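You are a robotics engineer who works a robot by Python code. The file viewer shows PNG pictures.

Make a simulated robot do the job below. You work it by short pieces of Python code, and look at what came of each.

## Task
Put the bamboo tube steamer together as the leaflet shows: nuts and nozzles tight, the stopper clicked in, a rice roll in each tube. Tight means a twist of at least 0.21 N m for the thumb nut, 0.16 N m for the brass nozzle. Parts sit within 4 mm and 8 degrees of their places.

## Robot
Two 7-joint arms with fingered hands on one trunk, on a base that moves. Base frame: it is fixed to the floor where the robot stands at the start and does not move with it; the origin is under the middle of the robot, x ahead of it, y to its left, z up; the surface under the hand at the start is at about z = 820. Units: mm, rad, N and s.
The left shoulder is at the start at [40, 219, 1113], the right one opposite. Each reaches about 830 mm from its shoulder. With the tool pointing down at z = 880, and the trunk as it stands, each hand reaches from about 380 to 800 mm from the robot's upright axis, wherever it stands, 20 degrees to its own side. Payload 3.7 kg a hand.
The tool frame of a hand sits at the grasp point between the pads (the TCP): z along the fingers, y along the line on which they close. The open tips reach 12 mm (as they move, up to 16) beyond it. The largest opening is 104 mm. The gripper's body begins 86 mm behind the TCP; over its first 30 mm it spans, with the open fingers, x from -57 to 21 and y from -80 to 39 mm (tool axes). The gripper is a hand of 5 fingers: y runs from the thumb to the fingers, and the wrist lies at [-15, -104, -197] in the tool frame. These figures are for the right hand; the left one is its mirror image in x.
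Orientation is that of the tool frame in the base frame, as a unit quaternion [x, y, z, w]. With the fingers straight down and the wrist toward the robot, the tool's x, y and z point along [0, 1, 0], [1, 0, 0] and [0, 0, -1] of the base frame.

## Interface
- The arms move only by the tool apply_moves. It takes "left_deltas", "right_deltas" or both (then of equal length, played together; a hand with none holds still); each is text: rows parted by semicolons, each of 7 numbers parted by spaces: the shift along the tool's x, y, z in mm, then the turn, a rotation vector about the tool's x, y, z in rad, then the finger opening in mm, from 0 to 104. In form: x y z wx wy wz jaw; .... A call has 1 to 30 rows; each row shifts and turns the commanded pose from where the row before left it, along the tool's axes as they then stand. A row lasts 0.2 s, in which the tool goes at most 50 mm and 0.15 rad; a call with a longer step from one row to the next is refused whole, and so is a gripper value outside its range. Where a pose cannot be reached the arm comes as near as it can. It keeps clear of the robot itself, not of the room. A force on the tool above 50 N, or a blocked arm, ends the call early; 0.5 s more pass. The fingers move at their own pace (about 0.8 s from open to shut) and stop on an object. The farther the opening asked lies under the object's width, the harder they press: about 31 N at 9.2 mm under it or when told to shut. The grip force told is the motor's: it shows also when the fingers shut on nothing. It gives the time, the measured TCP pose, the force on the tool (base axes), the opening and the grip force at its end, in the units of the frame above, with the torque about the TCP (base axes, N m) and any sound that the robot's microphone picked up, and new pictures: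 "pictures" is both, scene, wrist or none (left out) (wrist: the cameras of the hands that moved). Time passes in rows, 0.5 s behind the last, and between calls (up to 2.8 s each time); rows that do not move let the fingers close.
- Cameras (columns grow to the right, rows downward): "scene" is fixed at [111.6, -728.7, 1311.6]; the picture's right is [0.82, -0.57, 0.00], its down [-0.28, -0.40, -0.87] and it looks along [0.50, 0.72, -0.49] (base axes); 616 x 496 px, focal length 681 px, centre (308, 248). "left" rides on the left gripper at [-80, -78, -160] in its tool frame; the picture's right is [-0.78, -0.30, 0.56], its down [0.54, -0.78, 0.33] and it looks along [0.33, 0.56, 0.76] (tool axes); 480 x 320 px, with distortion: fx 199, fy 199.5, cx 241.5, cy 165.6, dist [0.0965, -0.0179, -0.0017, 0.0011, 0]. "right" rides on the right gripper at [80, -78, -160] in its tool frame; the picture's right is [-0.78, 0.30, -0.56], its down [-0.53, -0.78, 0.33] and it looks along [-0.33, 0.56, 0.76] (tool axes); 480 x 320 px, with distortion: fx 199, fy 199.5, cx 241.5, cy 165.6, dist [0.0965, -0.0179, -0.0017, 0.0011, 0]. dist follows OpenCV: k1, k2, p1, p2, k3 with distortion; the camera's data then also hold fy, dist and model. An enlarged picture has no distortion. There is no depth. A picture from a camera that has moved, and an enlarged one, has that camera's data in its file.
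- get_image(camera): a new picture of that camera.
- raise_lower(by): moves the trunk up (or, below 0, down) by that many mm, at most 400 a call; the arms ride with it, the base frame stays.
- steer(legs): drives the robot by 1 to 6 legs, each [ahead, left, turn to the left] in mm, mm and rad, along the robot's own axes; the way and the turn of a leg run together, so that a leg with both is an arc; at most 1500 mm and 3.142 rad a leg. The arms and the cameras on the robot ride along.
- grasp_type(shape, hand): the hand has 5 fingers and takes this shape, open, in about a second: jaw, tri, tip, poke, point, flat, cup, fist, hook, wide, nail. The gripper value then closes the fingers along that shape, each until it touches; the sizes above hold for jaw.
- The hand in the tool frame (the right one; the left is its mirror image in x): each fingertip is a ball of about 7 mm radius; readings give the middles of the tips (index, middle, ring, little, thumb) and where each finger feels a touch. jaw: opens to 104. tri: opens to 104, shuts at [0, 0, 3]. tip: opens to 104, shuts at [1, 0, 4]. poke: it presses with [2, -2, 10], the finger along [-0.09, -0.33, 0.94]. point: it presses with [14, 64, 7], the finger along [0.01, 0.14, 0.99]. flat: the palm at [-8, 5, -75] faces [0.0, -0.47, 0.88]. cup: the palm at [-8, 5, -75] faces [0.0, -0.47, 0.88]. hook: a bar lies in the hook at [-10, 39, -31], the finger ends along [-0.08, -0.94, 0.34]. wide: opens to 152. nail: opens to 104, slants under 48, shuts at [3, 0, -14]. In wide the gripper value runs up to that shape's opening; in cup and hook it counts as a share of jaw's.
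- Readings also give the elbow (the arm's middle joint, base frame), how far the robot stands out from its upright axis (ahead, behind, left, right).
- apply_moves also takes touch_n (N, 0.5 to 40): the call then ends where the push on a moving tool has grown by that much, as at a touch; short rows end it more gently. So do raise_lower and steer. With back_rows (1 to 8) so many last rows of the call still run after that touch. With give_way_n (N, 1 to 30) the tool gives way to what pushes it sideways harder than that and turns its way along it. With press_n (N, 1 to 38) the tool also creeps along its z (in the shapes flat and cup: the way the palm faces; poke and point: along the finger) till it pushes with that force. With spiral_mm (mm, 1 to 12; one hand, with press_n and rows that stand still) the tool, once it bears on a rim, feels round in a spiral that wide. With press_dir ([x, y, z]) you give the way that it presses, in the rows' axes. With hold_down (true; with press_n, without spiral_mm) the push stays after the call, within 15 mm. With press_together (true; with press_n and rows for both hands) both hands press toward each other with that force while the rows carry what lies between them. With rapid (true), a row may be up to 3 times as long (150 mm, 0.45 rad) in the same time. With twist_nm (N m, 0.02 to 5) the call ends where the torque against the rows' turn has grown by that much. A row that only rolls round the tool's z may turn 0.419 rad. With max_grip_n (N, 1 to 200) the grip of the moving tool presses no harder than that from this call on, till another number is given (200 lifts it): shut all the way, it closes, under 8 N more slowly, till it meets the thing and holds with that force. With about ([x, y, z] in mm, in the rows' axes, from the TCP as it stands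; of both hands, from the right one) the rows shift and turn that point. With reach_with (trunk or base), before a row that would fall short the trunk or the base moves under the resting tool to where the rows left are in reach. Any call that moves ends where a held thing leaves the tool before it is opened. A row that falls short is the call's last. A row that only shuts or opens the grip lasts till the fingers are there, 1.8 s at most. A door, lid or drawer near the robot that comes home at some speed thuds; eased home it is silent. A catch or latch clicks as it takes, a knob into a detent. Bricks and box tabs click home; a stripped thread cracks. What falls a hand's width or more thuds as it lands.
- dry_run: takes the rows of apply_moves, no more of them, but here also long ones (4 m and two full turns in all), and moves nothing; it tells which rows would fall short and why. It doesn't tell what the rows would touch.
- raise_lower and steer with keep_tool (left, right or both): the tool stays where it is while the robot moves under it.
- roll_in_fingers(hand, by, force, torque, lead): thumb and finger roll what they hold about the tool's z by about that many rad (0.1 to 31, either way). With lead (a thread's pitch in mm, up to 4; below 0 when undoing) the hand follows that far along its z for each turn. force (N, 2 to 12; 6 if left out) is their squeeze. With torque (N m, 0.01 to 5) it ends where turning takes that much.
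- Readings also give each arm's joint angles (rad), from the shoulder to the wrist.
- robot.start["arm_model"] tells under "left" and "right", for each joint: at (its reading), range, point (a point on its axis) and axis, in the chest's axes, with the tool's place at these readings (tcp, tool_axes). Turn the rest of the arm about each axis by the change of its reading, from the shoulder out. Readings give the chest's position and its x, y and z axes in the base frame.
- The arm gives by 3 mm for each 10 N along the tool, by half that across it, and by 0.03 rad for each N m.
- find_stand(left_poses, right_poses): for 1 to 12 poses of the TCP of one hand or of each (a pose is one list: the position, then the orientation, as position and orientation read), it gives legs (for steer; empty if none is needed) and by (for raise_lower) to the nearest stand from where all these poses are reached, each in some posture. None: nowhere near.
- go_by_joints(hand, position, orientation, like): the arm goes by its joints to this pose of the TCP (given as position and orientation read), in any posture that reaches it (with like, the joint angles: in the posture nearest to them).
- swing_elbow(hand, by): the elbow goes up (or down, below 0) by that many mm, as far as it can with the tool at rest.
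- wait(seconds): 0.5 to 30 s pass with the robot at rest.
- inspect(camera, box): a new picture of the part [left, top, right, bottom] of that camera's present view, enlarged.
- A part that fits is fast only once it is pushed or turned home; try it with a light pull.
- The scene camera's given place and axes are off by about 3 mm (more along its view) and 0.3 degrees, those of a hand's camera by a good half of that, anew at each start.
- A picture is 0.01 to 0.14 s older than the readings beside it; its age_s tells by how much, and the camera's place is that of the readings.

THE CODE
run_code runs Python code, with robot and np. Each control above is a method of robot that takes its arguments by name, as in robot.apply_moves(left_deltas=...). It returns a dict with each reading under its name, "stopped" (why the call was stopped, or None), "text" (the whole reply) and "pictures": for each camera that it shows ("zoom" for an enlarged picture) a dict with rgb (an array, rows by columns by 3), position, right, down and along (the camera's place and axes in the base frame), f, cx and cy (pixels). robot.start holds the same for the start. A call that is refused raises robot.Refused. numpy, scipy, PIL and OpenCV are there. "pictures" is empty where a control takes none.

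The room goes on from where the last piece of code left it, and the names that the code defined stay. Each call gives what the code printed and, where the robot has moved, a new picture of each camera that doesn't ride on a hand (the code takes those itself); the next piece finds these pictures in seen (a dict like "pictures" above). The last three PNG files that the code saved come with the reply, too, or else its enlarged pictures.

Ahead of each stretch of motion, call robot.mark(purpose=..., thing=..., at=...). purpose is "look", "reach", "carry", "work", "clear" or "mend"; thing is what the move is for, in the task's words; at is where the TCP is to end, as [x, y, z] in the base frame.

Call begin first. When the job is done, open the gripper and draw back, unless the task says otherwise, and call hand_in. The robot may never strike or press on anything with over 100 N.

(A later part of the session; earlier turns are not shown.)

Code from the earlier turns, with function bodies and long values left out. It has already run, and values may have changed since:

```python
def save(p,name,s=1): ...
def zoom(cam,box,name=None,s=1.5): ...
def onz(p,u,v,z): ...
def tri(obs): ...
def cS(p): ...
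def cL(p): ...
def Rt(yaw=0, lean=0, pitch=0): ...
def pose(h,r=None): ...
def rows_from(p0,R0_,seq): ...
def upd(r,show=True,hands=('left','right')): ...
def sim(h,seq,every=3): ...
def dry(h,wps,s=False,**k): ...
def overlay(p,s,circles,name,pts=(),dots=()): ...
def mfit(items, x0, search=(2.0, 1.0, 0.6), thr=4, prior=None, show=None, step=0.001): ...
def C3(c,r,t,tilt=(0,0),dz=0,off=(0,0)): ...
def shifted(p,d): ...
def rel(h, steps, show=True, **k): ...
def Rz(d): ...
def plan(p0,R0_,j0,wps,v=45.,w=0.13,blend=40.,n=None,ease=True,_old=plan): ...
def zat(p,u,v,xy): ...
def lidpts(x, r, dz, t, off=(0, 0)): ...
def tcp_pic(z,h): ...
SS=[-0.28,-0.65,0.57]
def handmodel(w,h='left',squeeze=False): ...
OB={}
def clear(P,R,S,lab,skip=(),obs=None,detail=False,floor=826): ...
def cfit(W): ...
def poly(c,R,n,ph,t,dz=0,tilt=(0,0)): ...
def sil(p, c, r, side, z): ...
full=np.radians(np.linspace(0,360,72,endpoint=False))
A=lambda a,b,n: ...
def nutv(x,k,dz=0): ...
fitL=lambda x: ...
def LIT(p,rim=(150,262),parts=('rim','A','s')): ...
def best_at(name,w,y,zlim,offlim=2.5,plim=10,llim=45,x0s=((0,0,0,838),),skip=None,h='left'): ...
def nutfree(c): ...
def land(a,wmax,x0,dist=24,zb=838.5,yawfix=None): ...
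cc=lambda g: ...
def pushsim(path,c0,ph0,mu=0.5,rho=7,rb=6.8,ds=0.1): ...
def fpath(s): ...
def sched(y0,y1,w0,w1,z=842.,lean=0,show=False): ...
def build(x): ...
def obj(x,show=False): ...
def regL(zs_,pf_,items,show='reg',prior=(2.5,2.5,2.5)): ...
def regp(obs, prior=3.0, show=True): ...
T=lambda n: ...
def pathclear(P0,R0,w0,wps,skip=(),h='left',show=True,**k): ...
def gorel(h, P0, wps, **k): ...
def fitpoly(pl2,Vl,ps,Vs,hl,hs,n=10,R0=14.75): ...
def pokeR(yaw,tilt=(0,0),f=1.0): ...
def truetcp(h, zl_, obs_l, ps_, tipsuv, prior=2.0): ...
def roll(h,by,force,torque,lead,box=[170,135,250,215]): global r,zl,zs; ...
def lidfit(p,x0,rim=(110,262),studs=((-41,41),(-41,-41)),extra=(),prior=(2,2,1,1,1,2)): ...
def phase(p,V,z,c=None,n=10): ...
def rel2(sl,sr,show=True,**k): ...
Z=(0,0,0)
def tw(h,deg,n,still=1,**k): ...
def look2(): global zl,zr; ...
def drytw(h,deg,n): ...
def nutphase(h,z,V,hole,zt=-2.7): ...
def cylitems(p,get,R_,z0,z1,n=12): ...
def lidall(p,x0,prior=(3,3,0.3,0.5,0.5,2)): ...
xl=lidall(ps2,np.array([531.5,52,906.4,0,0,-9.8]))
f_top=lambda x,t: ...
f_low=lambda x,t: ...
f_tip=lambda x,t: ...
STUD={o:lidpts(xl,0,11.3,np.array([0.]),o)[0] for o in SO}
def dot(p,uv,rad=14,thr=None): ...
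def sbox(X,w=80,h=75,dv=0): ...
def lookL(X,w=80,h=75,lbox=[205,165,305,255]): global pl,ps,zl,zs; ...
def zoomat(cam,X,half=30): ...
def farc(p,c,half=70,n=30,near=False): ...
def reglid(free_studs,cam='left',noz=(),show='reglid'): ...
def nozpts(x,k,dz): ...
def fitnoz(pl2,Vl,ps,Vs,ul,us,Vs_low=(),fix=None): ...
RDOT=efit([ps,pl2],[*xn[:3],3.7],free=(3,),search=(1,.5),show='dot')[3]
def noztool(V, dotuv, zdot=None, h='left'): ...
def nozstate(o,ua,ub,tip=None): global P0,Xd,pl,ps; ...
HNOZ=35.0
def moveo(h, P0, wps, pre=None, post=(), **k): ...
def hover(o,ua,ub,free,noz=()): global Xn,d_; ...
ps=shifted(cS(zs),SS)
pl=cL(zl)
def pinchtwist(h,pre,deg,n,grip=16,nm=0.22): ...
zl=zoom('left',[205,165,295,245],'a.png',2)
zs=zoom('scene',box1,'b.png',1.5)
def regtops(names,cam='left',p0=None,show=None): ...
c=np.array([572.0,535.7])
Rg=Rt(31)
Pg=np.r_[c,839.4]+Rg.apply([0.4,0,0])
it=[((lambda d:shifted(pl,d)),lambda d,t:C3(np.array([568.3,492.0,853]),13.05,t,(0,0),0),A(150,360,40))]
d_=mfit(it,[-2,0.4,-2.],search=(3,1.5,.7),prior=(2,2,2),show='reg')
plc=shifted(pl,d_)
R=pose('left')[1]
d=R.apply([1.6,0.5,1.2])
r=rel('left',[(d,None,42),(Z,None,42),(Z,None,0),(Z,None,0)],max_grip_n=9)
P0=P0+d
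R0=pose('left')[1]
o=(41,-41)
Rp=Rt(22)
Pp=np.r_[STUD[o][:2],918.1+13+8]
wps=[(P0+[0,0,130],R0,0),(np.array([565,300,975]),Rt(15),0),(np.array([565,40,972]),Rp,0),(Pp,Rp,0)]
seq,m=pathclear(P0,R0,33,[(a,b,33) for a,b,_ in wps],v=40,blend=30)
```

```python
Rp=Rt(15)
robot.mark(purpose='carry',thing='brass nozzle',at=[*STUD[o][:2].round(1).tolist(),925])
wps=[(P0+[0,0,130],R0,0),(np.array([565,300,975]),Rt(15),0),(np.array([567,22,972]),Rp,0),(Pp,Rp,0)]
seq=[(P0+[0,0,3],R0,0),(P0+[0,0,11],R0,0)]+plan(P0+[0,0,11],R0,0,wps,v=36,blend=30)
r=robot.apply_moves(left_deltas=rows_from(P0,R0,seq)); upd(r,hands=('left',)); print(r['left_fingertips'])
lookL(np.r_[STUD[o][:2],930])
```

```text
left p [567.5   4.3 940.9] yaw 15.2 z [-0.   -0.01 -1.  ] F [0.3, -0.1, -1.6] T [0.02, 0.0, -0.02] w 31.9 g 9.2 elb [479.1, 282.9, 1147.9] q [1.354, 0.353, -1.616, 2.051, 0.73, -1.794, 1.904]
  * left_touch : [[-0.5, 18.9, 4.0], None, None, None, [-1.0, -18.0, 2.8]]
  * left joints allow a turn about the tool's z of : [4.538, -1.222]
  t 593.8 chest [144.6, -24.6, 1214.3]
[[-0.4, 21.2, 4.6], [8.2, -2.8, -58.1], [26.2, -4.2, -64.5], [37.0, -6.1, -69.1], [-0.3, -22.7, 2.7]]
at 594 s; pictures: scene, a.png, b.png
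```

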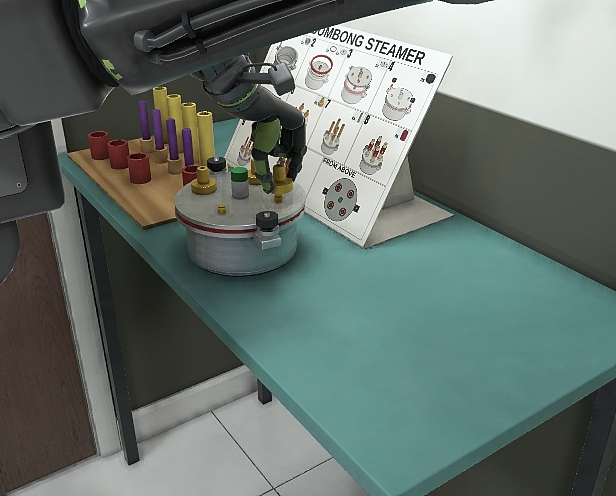

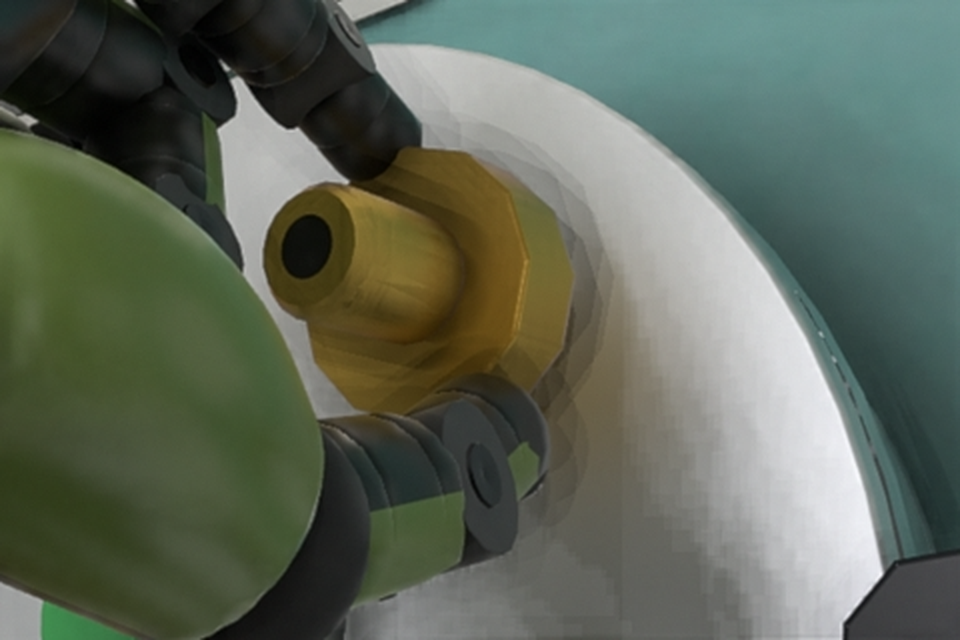

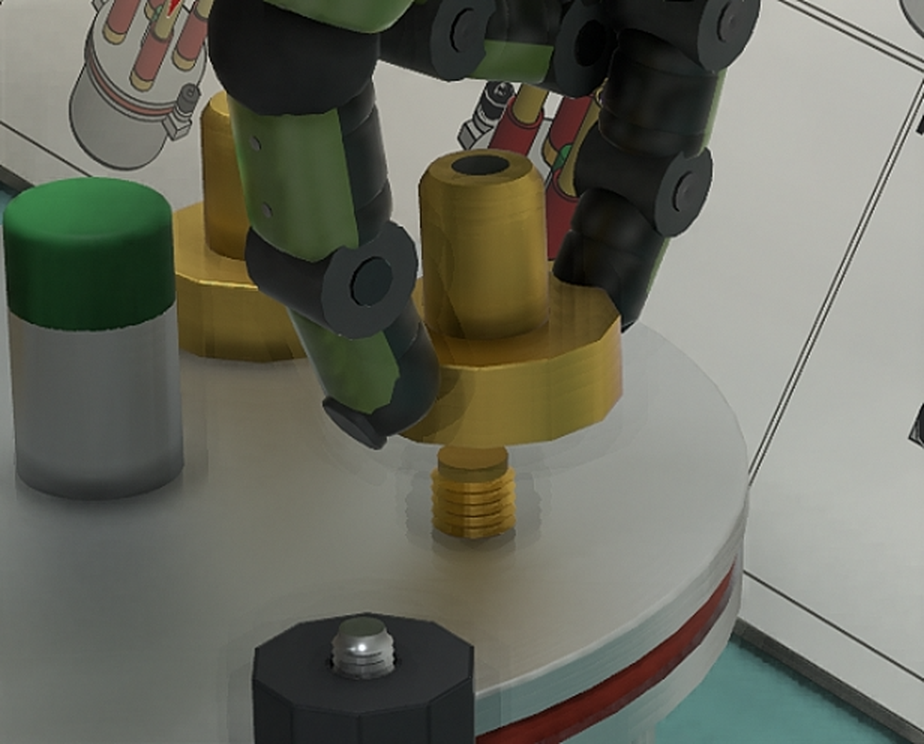

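```python
p=cL(robot.get_image(camera='left')['pictures']['left']); save(p,'c.png',2)
def regrim(arcs,studs=(),noz=(),stp=False,cam='left',show='reg',x0=(0,0,0.)):
    it=[]
    for a,b in arcs:
        X=lidpts(xl,92.6,0,np.radians([(a+b)/2]))[0]; p=zoomat(cam,X,45)
        if p is not None: it.append(((lambda x,p=p:shifted(p,x)),lambda x,t:lidpts(xl,92.6,0,t),A(a,b,30)))
    for o in studs:
        p=zoomat(cam,STUD[o],20)
        if p is not None: it.append(((lambda x,p=p:shifted(p,x)),lambda x,t,o=o:lidpts(xl,4.6,11.3,t,o),full[::2]))
    for o in noz:
        p=zoomat(cam,STUD[o]+[0,0,24],20)
        if p is not None: it.append(((lambda x,p=p:shifted(p,x)),lambda x,t,o=o:lidpts(xl,RDOT,HNOZ,t,o),full[::2]))
    if stp:
        p=zoomat(cam,[*xl[:2],940])
        if p is not None: it+=[((lambda x,p=p:shifted(p,x)),lambda x,t:lidpts(xl,11.6,39.5,t),farc(p,xl)),((lambda x,p=p:shifted(p,x)),lambda x,t:lidpts(xl,11.9,26.1,t),farc(p,xl,near=True))]
    return mfit(it,list(x0),search=(3,1.5,.7),prior=(2,2,2),show=show)
d_=regrim([(-40,0),(-150,-110)],[(-41,-41)])
ul=dot(pl,(307/2,246/2)); us=dot(ps,(480/1.5,165/1.5),rad=10); print(ul*2,us*1.5)
Xn,e=tri([(shifted(pl,d_),*ul),(ps,*us)]); print('dot',Xn,e,'stud',STUD[o],'corr',(STUD[o]-Xn)[:2].round(2),'gap',round(Xn[2]-35-918.1,1))
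P=tcp_pic(zl,'left')+d_; print('tcp',P,'dot in tool',pose('left')[1].inv().apply(Xn-P))
overlay(ps,1.5,[],'b.png',pts=[STUD[o],Xn,Xn-[0,0,22.2]],dots=[C3(Xn,18.3,full,(0,0),-22.2),C3(Xn,18.3,full,(0,0),-34.5)])
```

```text
reg [-0.27  1.72 -0.99] [(27, 0.11), (34, 0.29)]
[306.64 247.03] [480.88 165.25]
dot [567.53   4.42 960.35] [0.02 0.02] stud [564.6    3.34 918.18] corr [-2.94 -1.08] gap 7.3
tcp [568.31   5.47 938.32] dot in tool [ -0.88  -1.13 -22.03]
at 594 s; pictures: c.png, b.png
```

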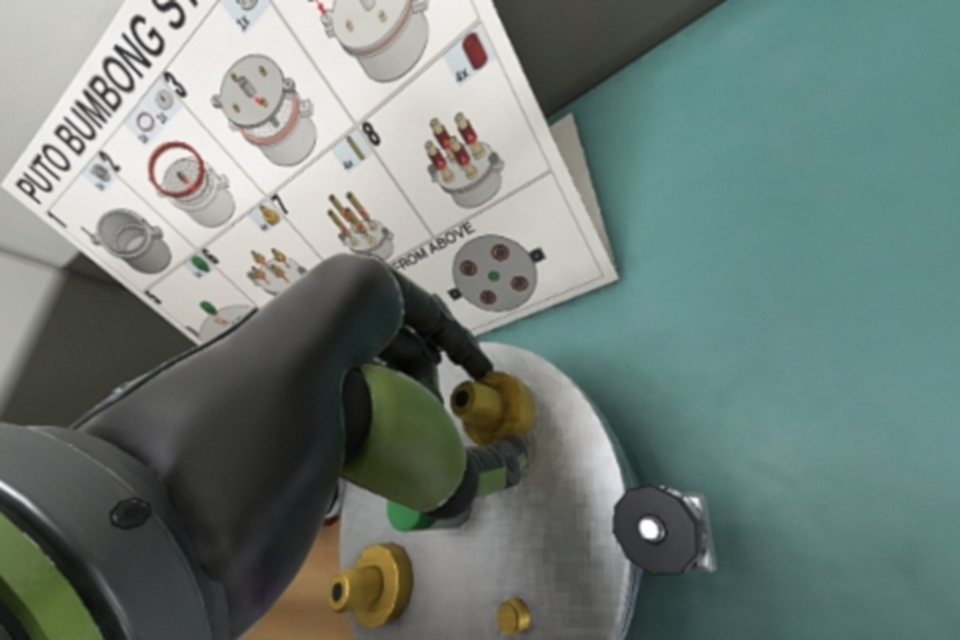

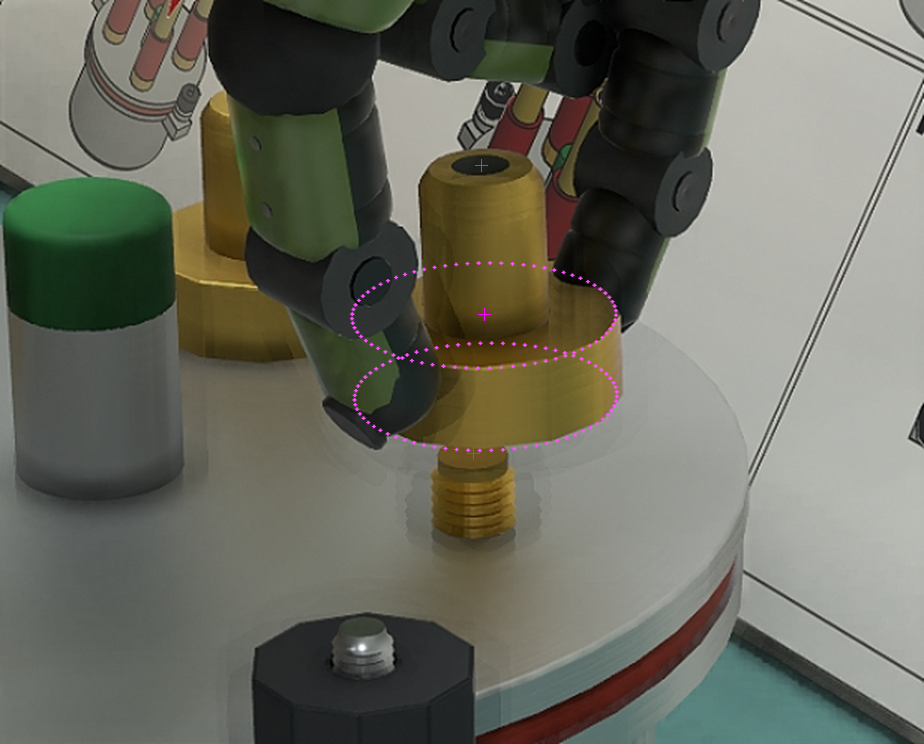

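```python
r=rel('left',[((-2.2,-0.5,-1.5),),((-1.1,-0.3,-2),),((0,0,-2),),((0,0,-1.5),)]+[((0,0,-1.2),)]*7,touch_n=2.2)
lookL(np.r_[STUD[o][:2],930])
box1=sbox(np.r_[STUD[o][:2],930])
```

```text
STOPPED: stopped in row 11 (left hand): the force on the tool changed by as much as was asked; the commanded pose now lies on the row's line, as far along as the tool got
left p [562.8   4.1 927.7] yaw 15.2 z [-0. -0. -1.] F [0.7, 0.9, -3.6] T [-0.01, -0.04, 0.02] w 32.5 g 9.1 elb [476.7, 281.5, 1139.9] q [1.326, 0.349, -1.637, 2.047, 0.695, -1.787, 1.916]
  * left_touch : [[-1.5, 17.8, 4.7], None, None, None, [0.4, -16.8, 2.1]]
  * left joints allow a turn about the tool's z of : [4.538, -1.222]
  * stopped in row 11 (left hand) : the force on the tool changed by as much as was asked; the commanded pose now lies on the row's line, as far along as the tool got
  t 596.5 chest [144.8, -24.6, 1214.3]
at 596 s; pictures: scene, a.png, b.png
```

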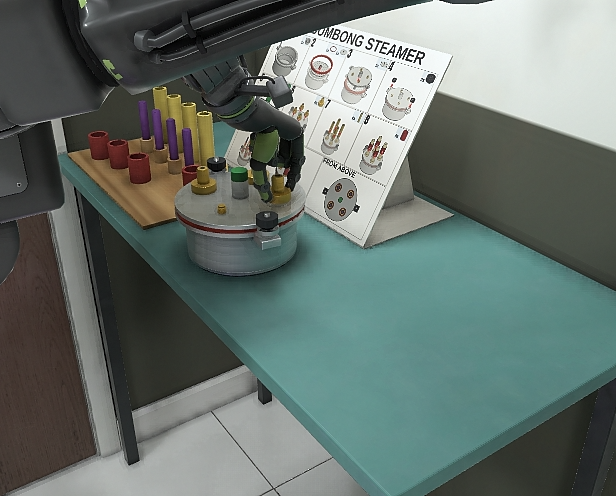

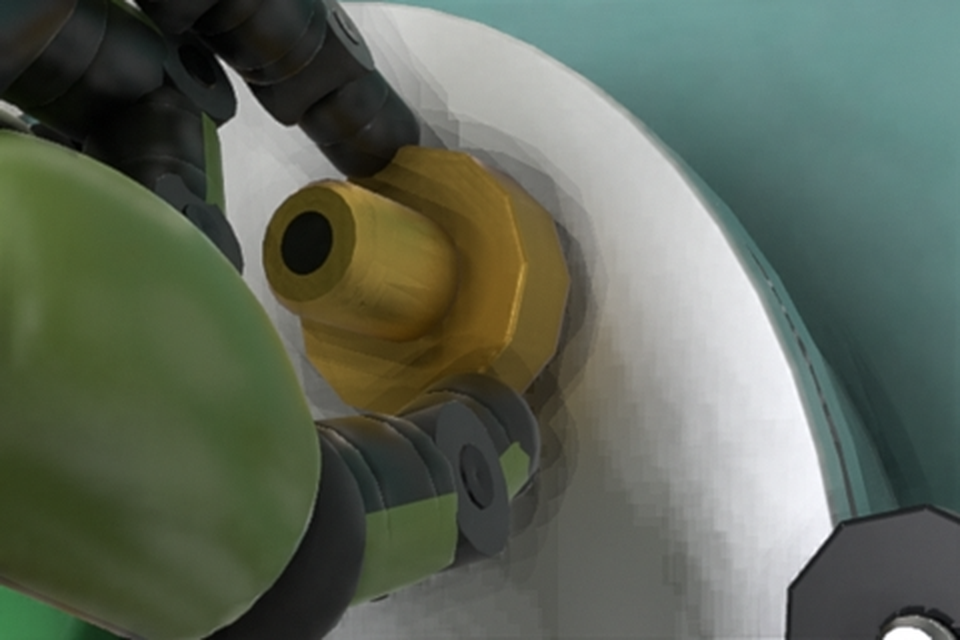

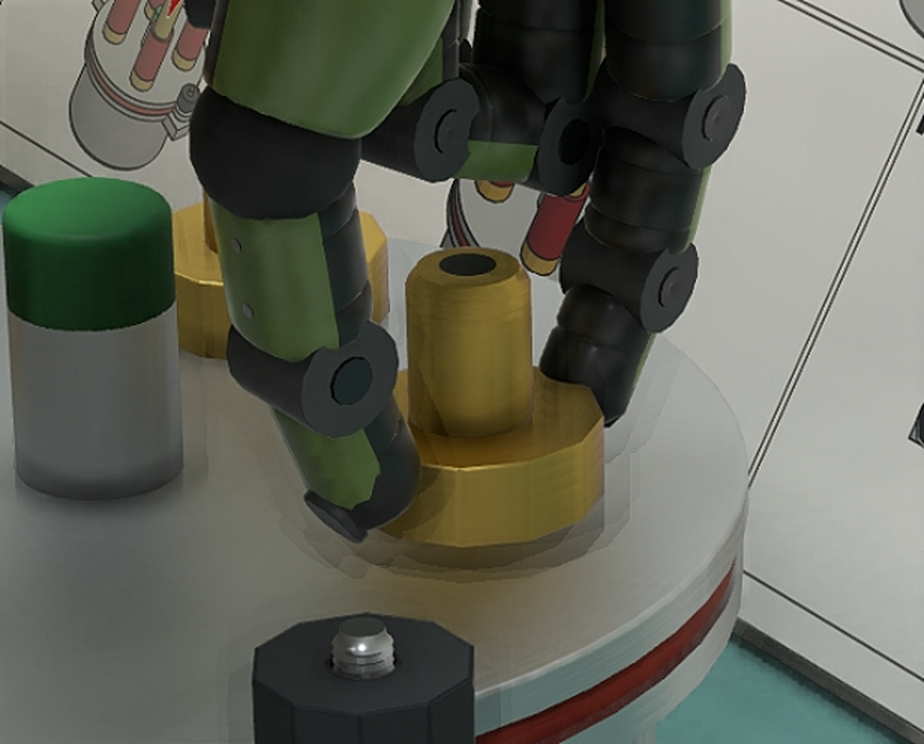

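```python
us=dot(ps,(468/1.5,264/1.5),rad=10); print(zat(ps,*us,STUD[o][:2]))
robot.mark(purpose='work',thing='brass nozzle',at=[*STUD[o][:2].round(1).tolist(),920])
roll('left',17,6,0.06,2.0,box1)
```

```text
[564.45   3.43 946.72]
STOPPED: the twist at the wrist rose to the torque asked for
left p [563.1   1.6 924.4] yaw 15.3 z [ 0.  0. -1.] F [-1.2, -0.5, 0.0] T [-0.01, -0.01, -0.01] w 34.6 g 0.1 elb [479.2, 282.8, 1137.4] q [1.319, 0.346, -1.644, 2.042, 0.684, -1.785, 1.92]
  * fingers rolled : 13.945
  * strokes : 20
  t 636.4 chest [144.2, -24.8, 1214.3]
[-10.4, 25.1, 3.9] [9.5, -24.9, 3.2]
.0]]
fingers rolled: 13.945
strokes: 20
stopped: the twist at the wrist rose to the torque asked for
at 636 s; pictures: scene, a.png, b.png
```

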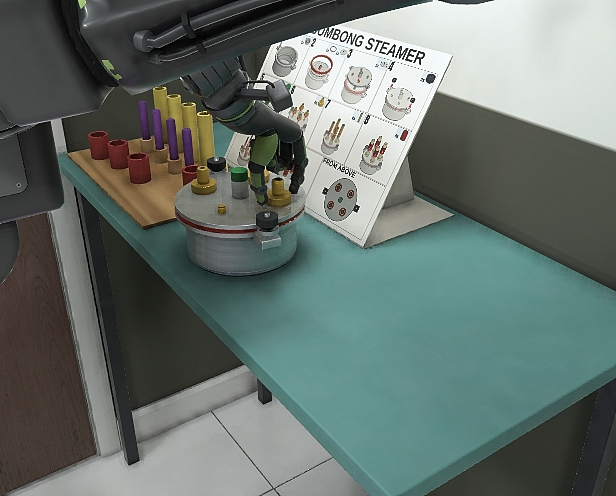

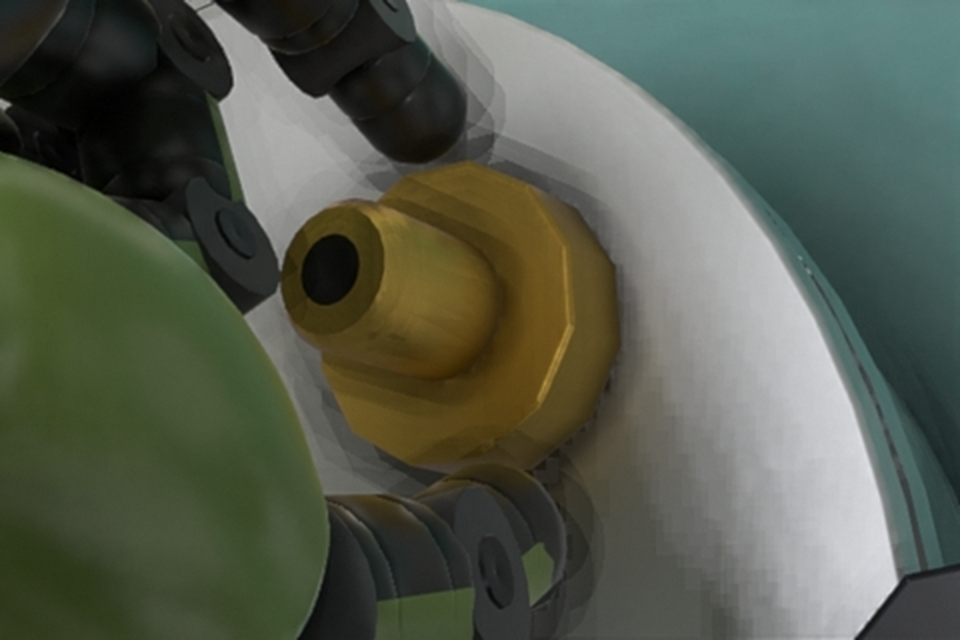

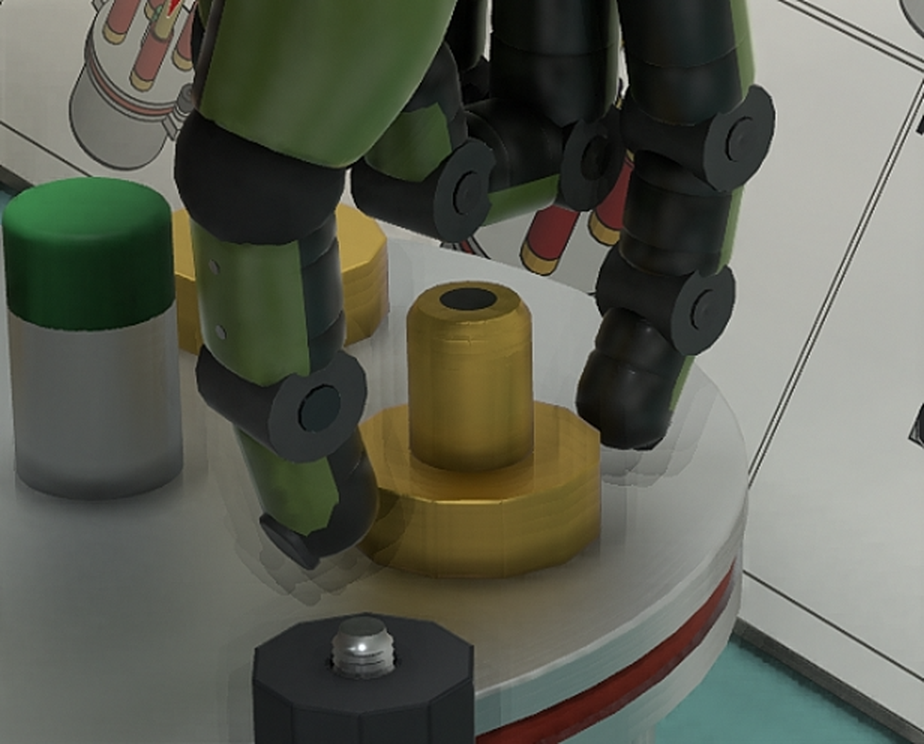

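```python
ps=shifted(cS(zs),SS); pl=cL(zl)
us=dot(ps,(468/1.5,298/1.5),rad=10); Xs=zat(ps,*us,STUD[o][:2]); print(Xs); Xd=np.r_[STUD[o][:2],941.7]
d_=regrim([(-40,0),(-150,-110)],[(-41,-41)],noz=[(-41,41)],x0=(-0.3,1.7,-1)); P=tcp_pic(zl,'left')+d_; dt=pose('left')[1].inv().apply(Xd-P); print(P,'dot in tool',dt)
plc=shifted(pl,d_); cc=onz(plc,330/2,269/2,941.7); print(cc)
zt=941.7-22.2
_,ph1=phase(plc,np.array([(470,160),(526,186),(564,247),(571,327),(541,402)])/2,zt,cc[:2],12)
_,ph2=phase(ps,np.array([(433,502),(506,502),(567,484),(600,458)])/1.5,zt,Xd[:2],12)
```

```text
[564.47   3.42 941.56]
reg [ 0.08  0.29 -1.01] [(22, 0.1), (32, 0.28), (36, 0.09)]
[563.72   3.72 921.77] dot in tool [ -0.57   0.78 -19.93]
[564.48   3.27 941.7 ]
centre [564.25   4.16] R 18.9 vertex phase 10.7 [10. 11. 10. 10. 12.]
centre [563.71   2.57] R 18.3 vertex phase 11.5 [11. 11. 12. 12.]
at 636 s; pictures: 724_zoom.png, 727_zoom.png, 729_zoom.png
```

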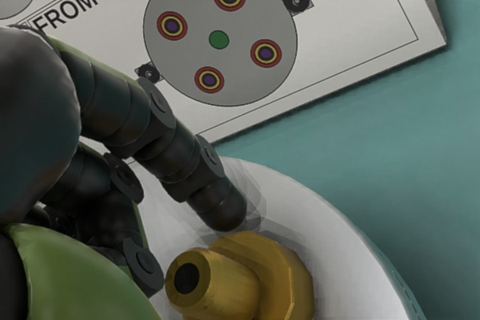

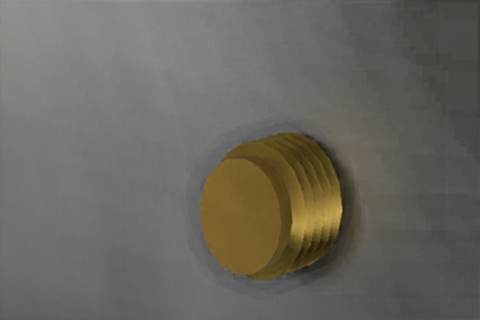

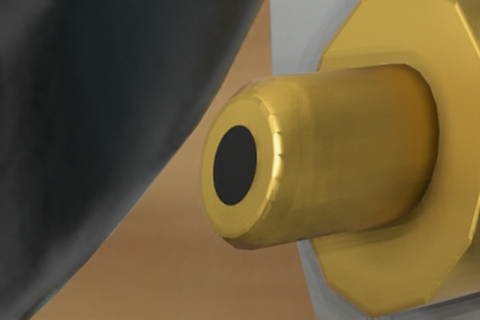

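```python
a=np.radians(-10.5)/2
pre=['0 0 0 0 0 0 45','0 0.4 1.15 0 0 %.5f 45'%a,'0 0.4 1.15 0 0 %.5f 42'%a,'0 0 0 0 0 0 42']
print(robot.dry_run(left_deltas='; '.join(pre+['0 0 0 0 0 %.5f 0'%np.radians(3)]*17))['text'].split('\n')[0])
r=pinchtwist('left',pre,51,17)
zl=zoom('left',[205,165,295,245],'a.png',2); zs=zoom('scene',box1,'b.png',1.5)
```

```text
every row is in reach
left p [564.9   3.5 920.4] yaw -24.7 z [ 0.    0.01 -1.  ] F [0.2, 0.2, 0.5] T [0.04, -0.03, 0.36] w 30.5 g 16.2 elb [457.8, 349.0, 1177.8] q [1.459, 0.565, -1.789, 2.124, 0.7, -1.183, 1.347]
  * left_touch : [[-1.0, 18.1, 3.6], None, None, None, [-1.0, -18.0, 3.0]]
  * left joints allow a turn about the tool's z of : [0.698, -1.92]
  t 643.0 chest [145.2, -26.0, 1212.3]
tips [-1.2, 22.1, 3.4] [-2.1, -23.6, 2.2]
at 643 s; pictures: scene, a.png, b.png
```

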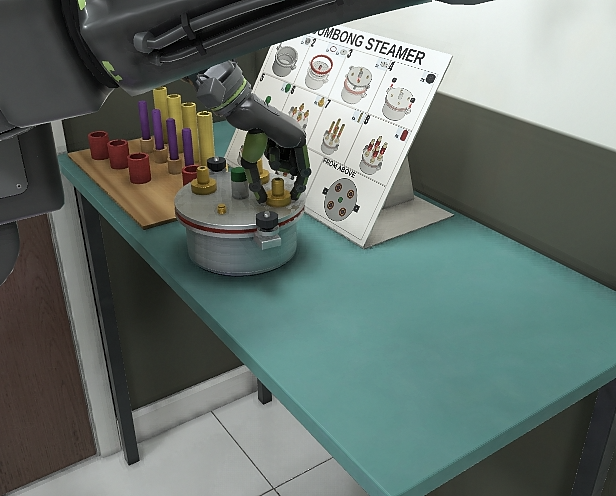

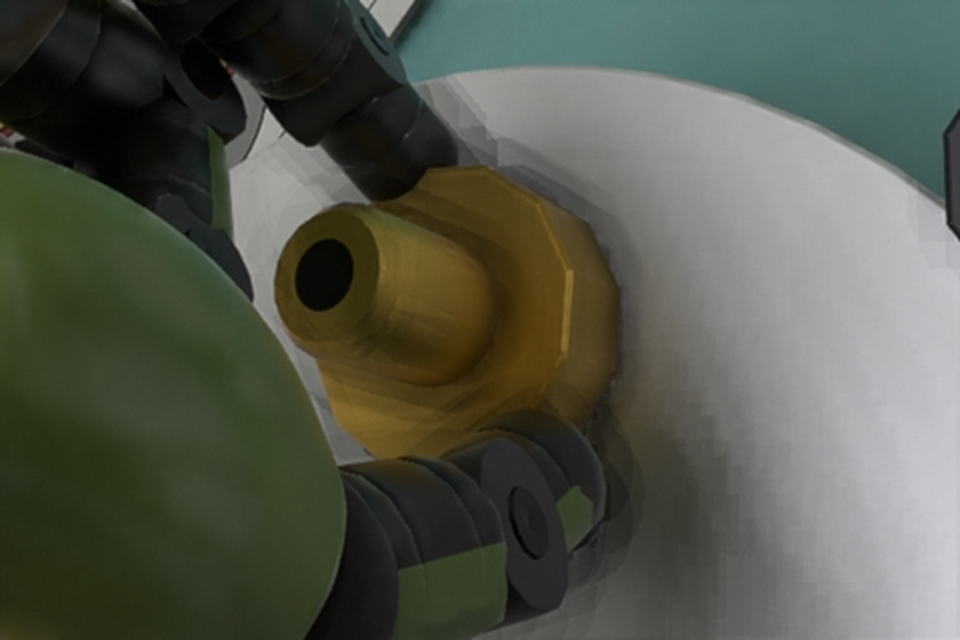

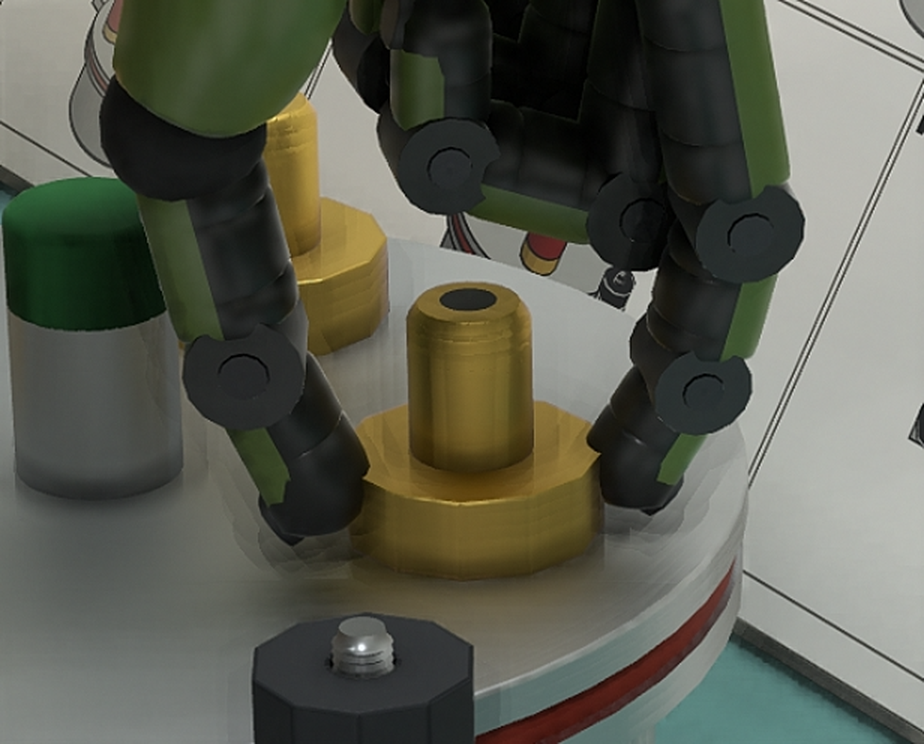

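```python
OB['Z%d%d'%o]=(*STUD[o][:2],8.4,941.8); OB['F%d%d'%o]=(*STUD[o][:2],18.5,919.5)
P0=np.array([565.5,4.5,918.9]); R0=pose('left')[1]
c=np.array(OB['N3'][:2])
for y in range(-100,-20,10):
    S,lab=handmodel(29,'left'); R_=Rt(y); P=np.r_[c,855.5]+R_.apply([0.4,0,0])
    print(y,clear(P,R_,S,lab,('N3','N3f'),detail=True)[:3])
for y in range(-120,0,15):
    S,lab=handmodel(44,'left'); R_=Rt(y); P=np.r_[STUD[(-41,-41)][:2],919]
    print(y,clear(P,R_,S,lab,('pot',),detail=True)[:3])
```

```text
-100 [('T1', 'thumb', -0.5), ('W', 'index', 9.0), ('floor', 'thumb', 20.7)]
-90 [('T1', 'thumb', -0.1), ('W', 'index', 9.4), ('floor', 'thumb', 20.7)]
-80 [('T1', 'thumb', 2.4), ('W', 'index', 10.4), ('R1', 'thumb', 18.2)]
-70 [('T1', 'thumb', 6.4), ('W', 'index', 12.0), ('R1', 'thumb', 12.9)]
-60 [('R1', 'thumb', 8.2), ('T1', 'palm', 10.7), ('W', 'index', 14.2)]
-50 [('R1', 'thumb', 4.7), ('T1', 'palm', 8.3), ('H1', 'thumb', 14.6)]
-40 [('R1', 'thumb', 3.0), ('T1', 'palm', 5.5), ('H1', 'thumb', 12.8)]
-30 [('T1', 'palm', 3.0), ('R1', 'thumb', 3.6), ('H1', 'thumb', 12.3)]
-120 [('STP', 'thumb', 8.1), ('F-4141', 'thumb', 24.9), ('earB', 'ring', 25.1)]
-105 [('STP', 'thumb', 17.2), ('F-4141', 'thumb', 21.9), ('earB', 'middle', 25.4)]
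-90 [('STP', 'little', 19.8), ('earB', 'index', 20.3), ('F-4141', 'thumb', 22.6)]
-75 [('STP', 'little', 14.9), ('earB', 'index', 15.1), ('Z41-41', 'little', 26.2)]
-60 [('STP', 'little', 12.0), ('earB', 'index', 14.7), ('Z41-41', 'ring', 28.7)]
-45 [('STP', 'little', 8.2), ('earB', 'index', 19.1), ('Z41-41', 'ring', 30.1)]
-30 [('STP', 'ring', 5.9), ('F41-41', 'index', 23.5), ('earB', 'index', 27.0)]
-15 [('STP', 'ring', 2.0), ('F41-41', 'index', 19.7), ('Z41-41', 'index', 24.9)]
at 643 s; pictures: none, as the robot has not moved
```

```python
Rg=Rt(-62); Pg=np.r_[c,855.5]+Rg.apply([0.4,0,0])
wps=[(P0+[3,-2,52],R0,43),(np.array([595,130,975]),Rt(-45),34),(Pg+[0,-12,100],Rg,30),(Pg+[0,0,36],Rg,30)]
seq,m=pathclear(P0,R0,43,wps,v=36,blend=30); sim('left',seq)
seq2,m2=pathclear(Pg+[0,0,36],Rg,30,[(Pg,Rg,30)],skip=('N3',),v=10)
res=dry('left',wps+[(Pg,Rg,30)],v=36,blend=30)
```

```text
[566.3   4.  933. ] yaw -25 43 [('F41-41', 'thumb', 6.9), ('STP', 'thumb', 11.2), ('Z41-41', 'thumb', 12.5)]
[568.9   7.8 960.5] yaw -25 43 [('STP', 'thumb', 15.3), ('Z41-41', 'thumb', 17.7), ('F41-41', 'thumb', 31.5)]
[576.   38.7 972.1] yaw -30 40 [('STP', 'thumb', 16.5), ('Z4141', 'thumb', 34.9), ('Z41-41', 'index', 35.6)]
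[583.2  73.4 973.2] yaw -36 38 [('Z4141', 'thumb', 22.3), ('STP', 'thumb', 36.2), ('F4141', 'thumb', 42.9)]
[590.4 108.  974.2] yaw -41 36 [('Z4141', 'index', 30.2), ('earA', 'thumb', 40.6), ('F4141', 'index', 46.0)]
[597.2 142.7 972.6] yaw -47 34 [('earA', 'thumb', 37.5), ('Z4141', 'index', 46.4), ('F4141', 'index', 54.2)]
[603.5 177.2 967.9] yaw -51 33 [('earA', 'thumb', 49.1), ('pot', 'index', 66.7), ('Z4141', 'index', 72.2)]
[609.6 211.7 962.6] yaw -56 31 [('R1', 'thumb', 66.6), ('earA', 'index', 69.0), ('T1', 'thumb', 83.1)]
[615.6 245.4 954.7] yaw -60 30 [('R1', 'thumb', 41.2), ('T1', 'thumb', 47.1), ('S1', 'thumb', 77.9)]
[618.1 264.2 926.3] yaw -62 30 [('T1', 'thumb', 20.3), ('R1', 'thumb', 23.1), ('N3', 'thumb', 55.0)]
[618.1 268.6 903.1] yaw -62 30 [('T1', 'thumb', 13.9), ('R1', 'thumb', 16.2), ('N3', 'thumb', 33.3)]
[618.1 270.8 891.5] yaw -62 30 [('T1', 'thumb', 10.9), ('R1', 'thumb', 13.5), ('N3', 'thumb', 23.5)]
   0 [566.   4. 933.] e0.3 elb [ 459.  348. 1185.] [ 1.48  0.58 -1.78  2.13  0.74 -1.18  1.33]
   3 [583.  73. 973.] e0.1 elb [ 407.  418. 1219.] [ 1.61  0.86 -1.77  2.14  1.02 -0.93  0.85]
   6 [603. 177. 968.] e0.1 elb [ 342.  467. 1222.] [ 1.66  1.11 -1.84  1.95  1.59 -0.73 -0.09]
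   9 [618. 264. 926.] e0.0 elb [ 323.  476. 1202.] [ 1.52  1.18 -1.8   1.65  2.02 -0.81 -0.85]
   11 [618. 271. 892.] e0.2 elb [ 327.  474. 1191.] [ 1.44  1.16 -1.81  1.6   2.05 -0.75 -0.94]
[618.1 270.8 888.1] yaw -62 30 [('T1', 'thumb', 10.8), ('R1', 'thumb', 12.7), ('H1', 'thumb', 34.0)]
[618.1 270.8 881.2] yaw -62 30 [('T1', 'thumb', 10.4), ('R1', 'thumb', 11.4), ('H1', 'thumb', 29.0)]
[618.1 270.8 872.6] yaw -62 30 [('R1', 'thumb', 9.9), ('T1', 'thumb', 10.2), ('H1', 'thumb', 23.7)]
[618.1 270.8 864.1] yaw -62 30 [('R1', 'thumb', 8.9), ('T1', 'thumb', 10.2), ('N3f', 'thumb', 16.7)]
[618.1 270.8 858.4] yaw -62 30 [('R1', 'thumb', 8.9), ('T1', 'thumb', 10.2), ('N3f', 'thumb', 11.2)]
[618.1 270.8 855.5] yaw -62 30 [('N3f', 'thumb', 8.4), ('R1', 'thumb', 8.9), ('T1', 'thumb', 10.2)]
13 rows: every row is in reach
at 643 s; pictures: scene
```

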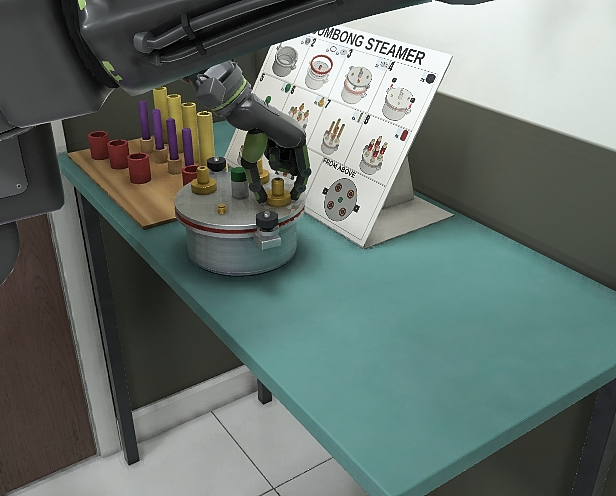

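```python
robot.mark(purpose='reach',thing='brass nozzle',at=Pg.round(1).tolist())
r=moveo('left',P0,wps,pre=43,v=36,blend=30)
lookL(np.r_[c,870],lbox=[215,150,335,250])
```

```text
left p [620.2 268.  892.8] yaw -62.7 z [ 0.01 -0.   -1.  ] F [0.0, 0.0, -0.2] T [-0.02, 0.01, 0.0] w 30.9 g 0.1 elb [325.9, 473.2, 1188.8] q [1.384, 1.152, -1.73, 1.6, 2.016, -0.764, -0.927]
  * left joints allow a turn about the tool's z of : [2.443, -0.349]
  t 647.5 chest [143.7, -24.2, 1214.9]
at 647 s; pictures: scene, a.png, b.png
```

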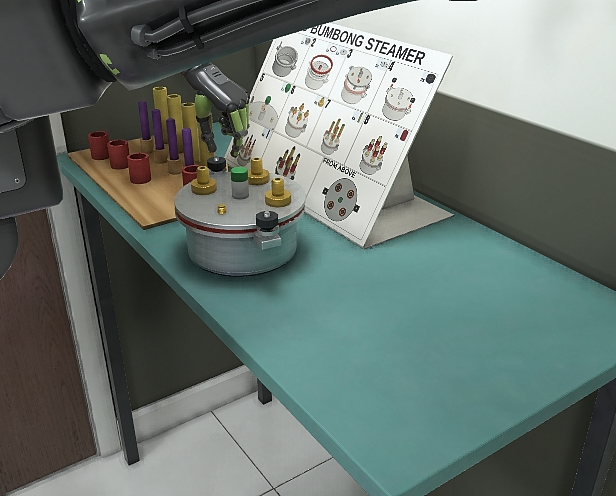

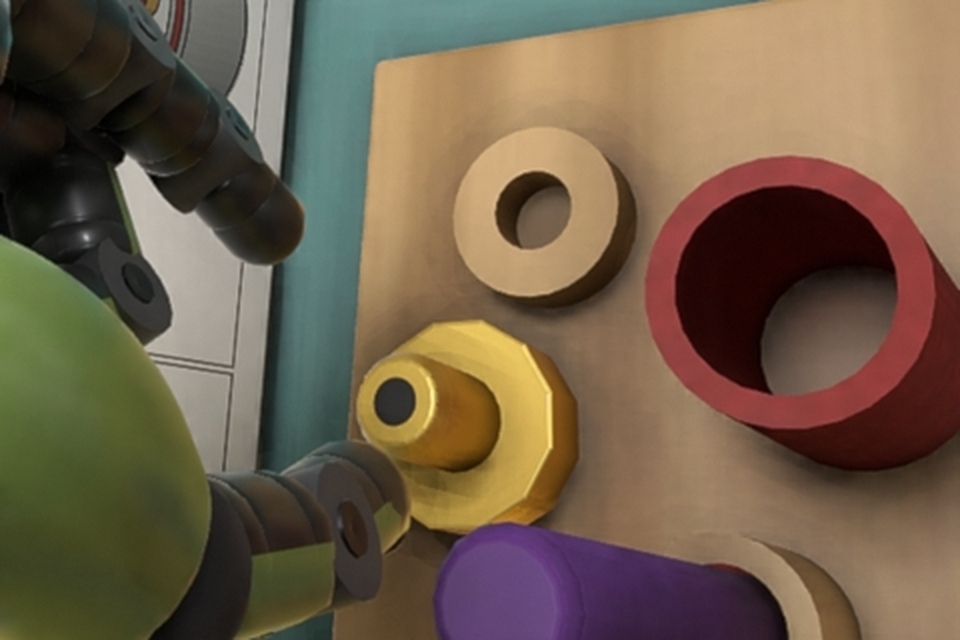

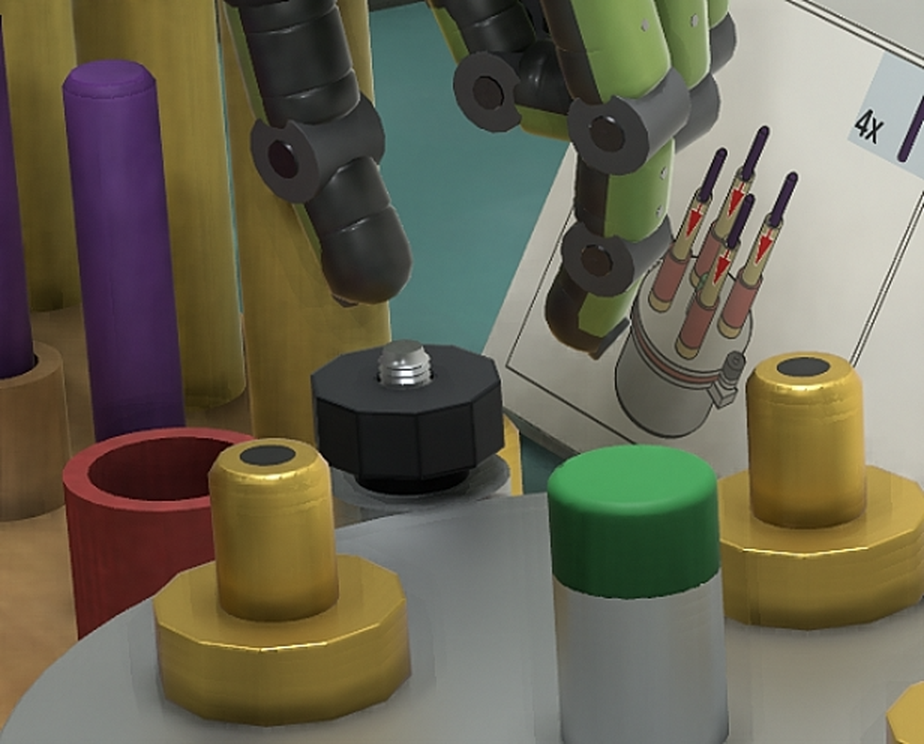

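```python
ul=dot(pl,(395/2,401/2),rad=12)
it=[((lambda d:shifted(pl,d)),lambda d,t:C3(np.array([*OB['S1'][:2],872]),18.5,t,(0,0),0),full[::2]),((lambda d:shifted(pl,d)),lambda d,t:C3(np.array([*OB['S1'][:2],872]),14.5,t,(0,0),0),full[::2])]
d_=mfit(it,[-1,0.4,-1.5],search=(4,2,1),prior=(2,2,2),show='reg'); print(tcp_pic(zl,'left')+d_, onz(shifted(pl,d_),*ul,861.1),c)
print('R1 top',tri([(shifted(pl,d_),497/2,600/2),(ps,108/1.5,72/1.5)]))
P0=truetcp('left',zl,[(ul,np.r_[c,861.1])],ps,{4:(367/1.5,260/1.5)})
plc=shifted(pl,d_)
overlay(plc,2,[],'a.png',dots=[C3(np.array([*OB[n][:2],OB[n][3]]),OB[n][2],full,(0,0),0) for n in('S1','R1','N3','W')]+[C3(np.r_[c,838.8],18.3,full,(0,0),0)])
```

```text
reg [ 0.7  -0.49 -0.46] [(35, 0.12), (36, 0.18)]
[621.16 267.37 892.05] [618.53 270.6  861.1 ] [617.73 270.58]
R1 top (array([568.42, 299.6 , 927.41]), array([0.36, 0.36]))
true tcp [620.58 267.3  891.72] d [ 0.12 -0.56 -0.78] res [0.03 0.01 0.07 0.01]
at 647 s; pictures: a.png
```

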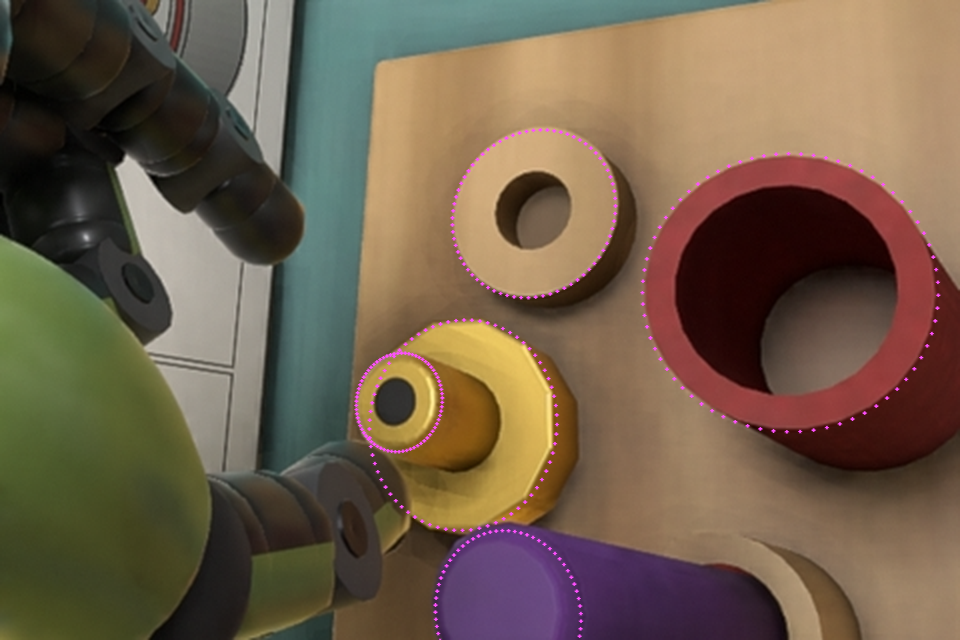

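```python
r=moveo('left',P0,[(Pg+[0,0,20],Rg,30),(Pg,Rg,30)],v=9,blend=10,touch_n=2.5)
lookL(np.r_[c,870])
ul=dot(pl,(372/2,262/2),rad=14); print(ul*2)
```

```text
left p [617.4 271.  855.2] yaw -62.2 z [-0. -0. -1.] F [-0.6, 0.7, 0.0] T [-0.01, 0.0, -0.01] w 30.9 g 0.0 elb [331.3, 471.5, 1172.2] q [1.297, 1.124, -1.726, 1.548, 2.03, -0.709, -0.981]
  * left joints allow a turn about the tool's z of : [2.443, -0.349]
  t 649.6 chest [143.7, -24.2, 1214.9]
[374.55 269.4 ]
at 650 s; pictures: scene, a.png, b.png
```

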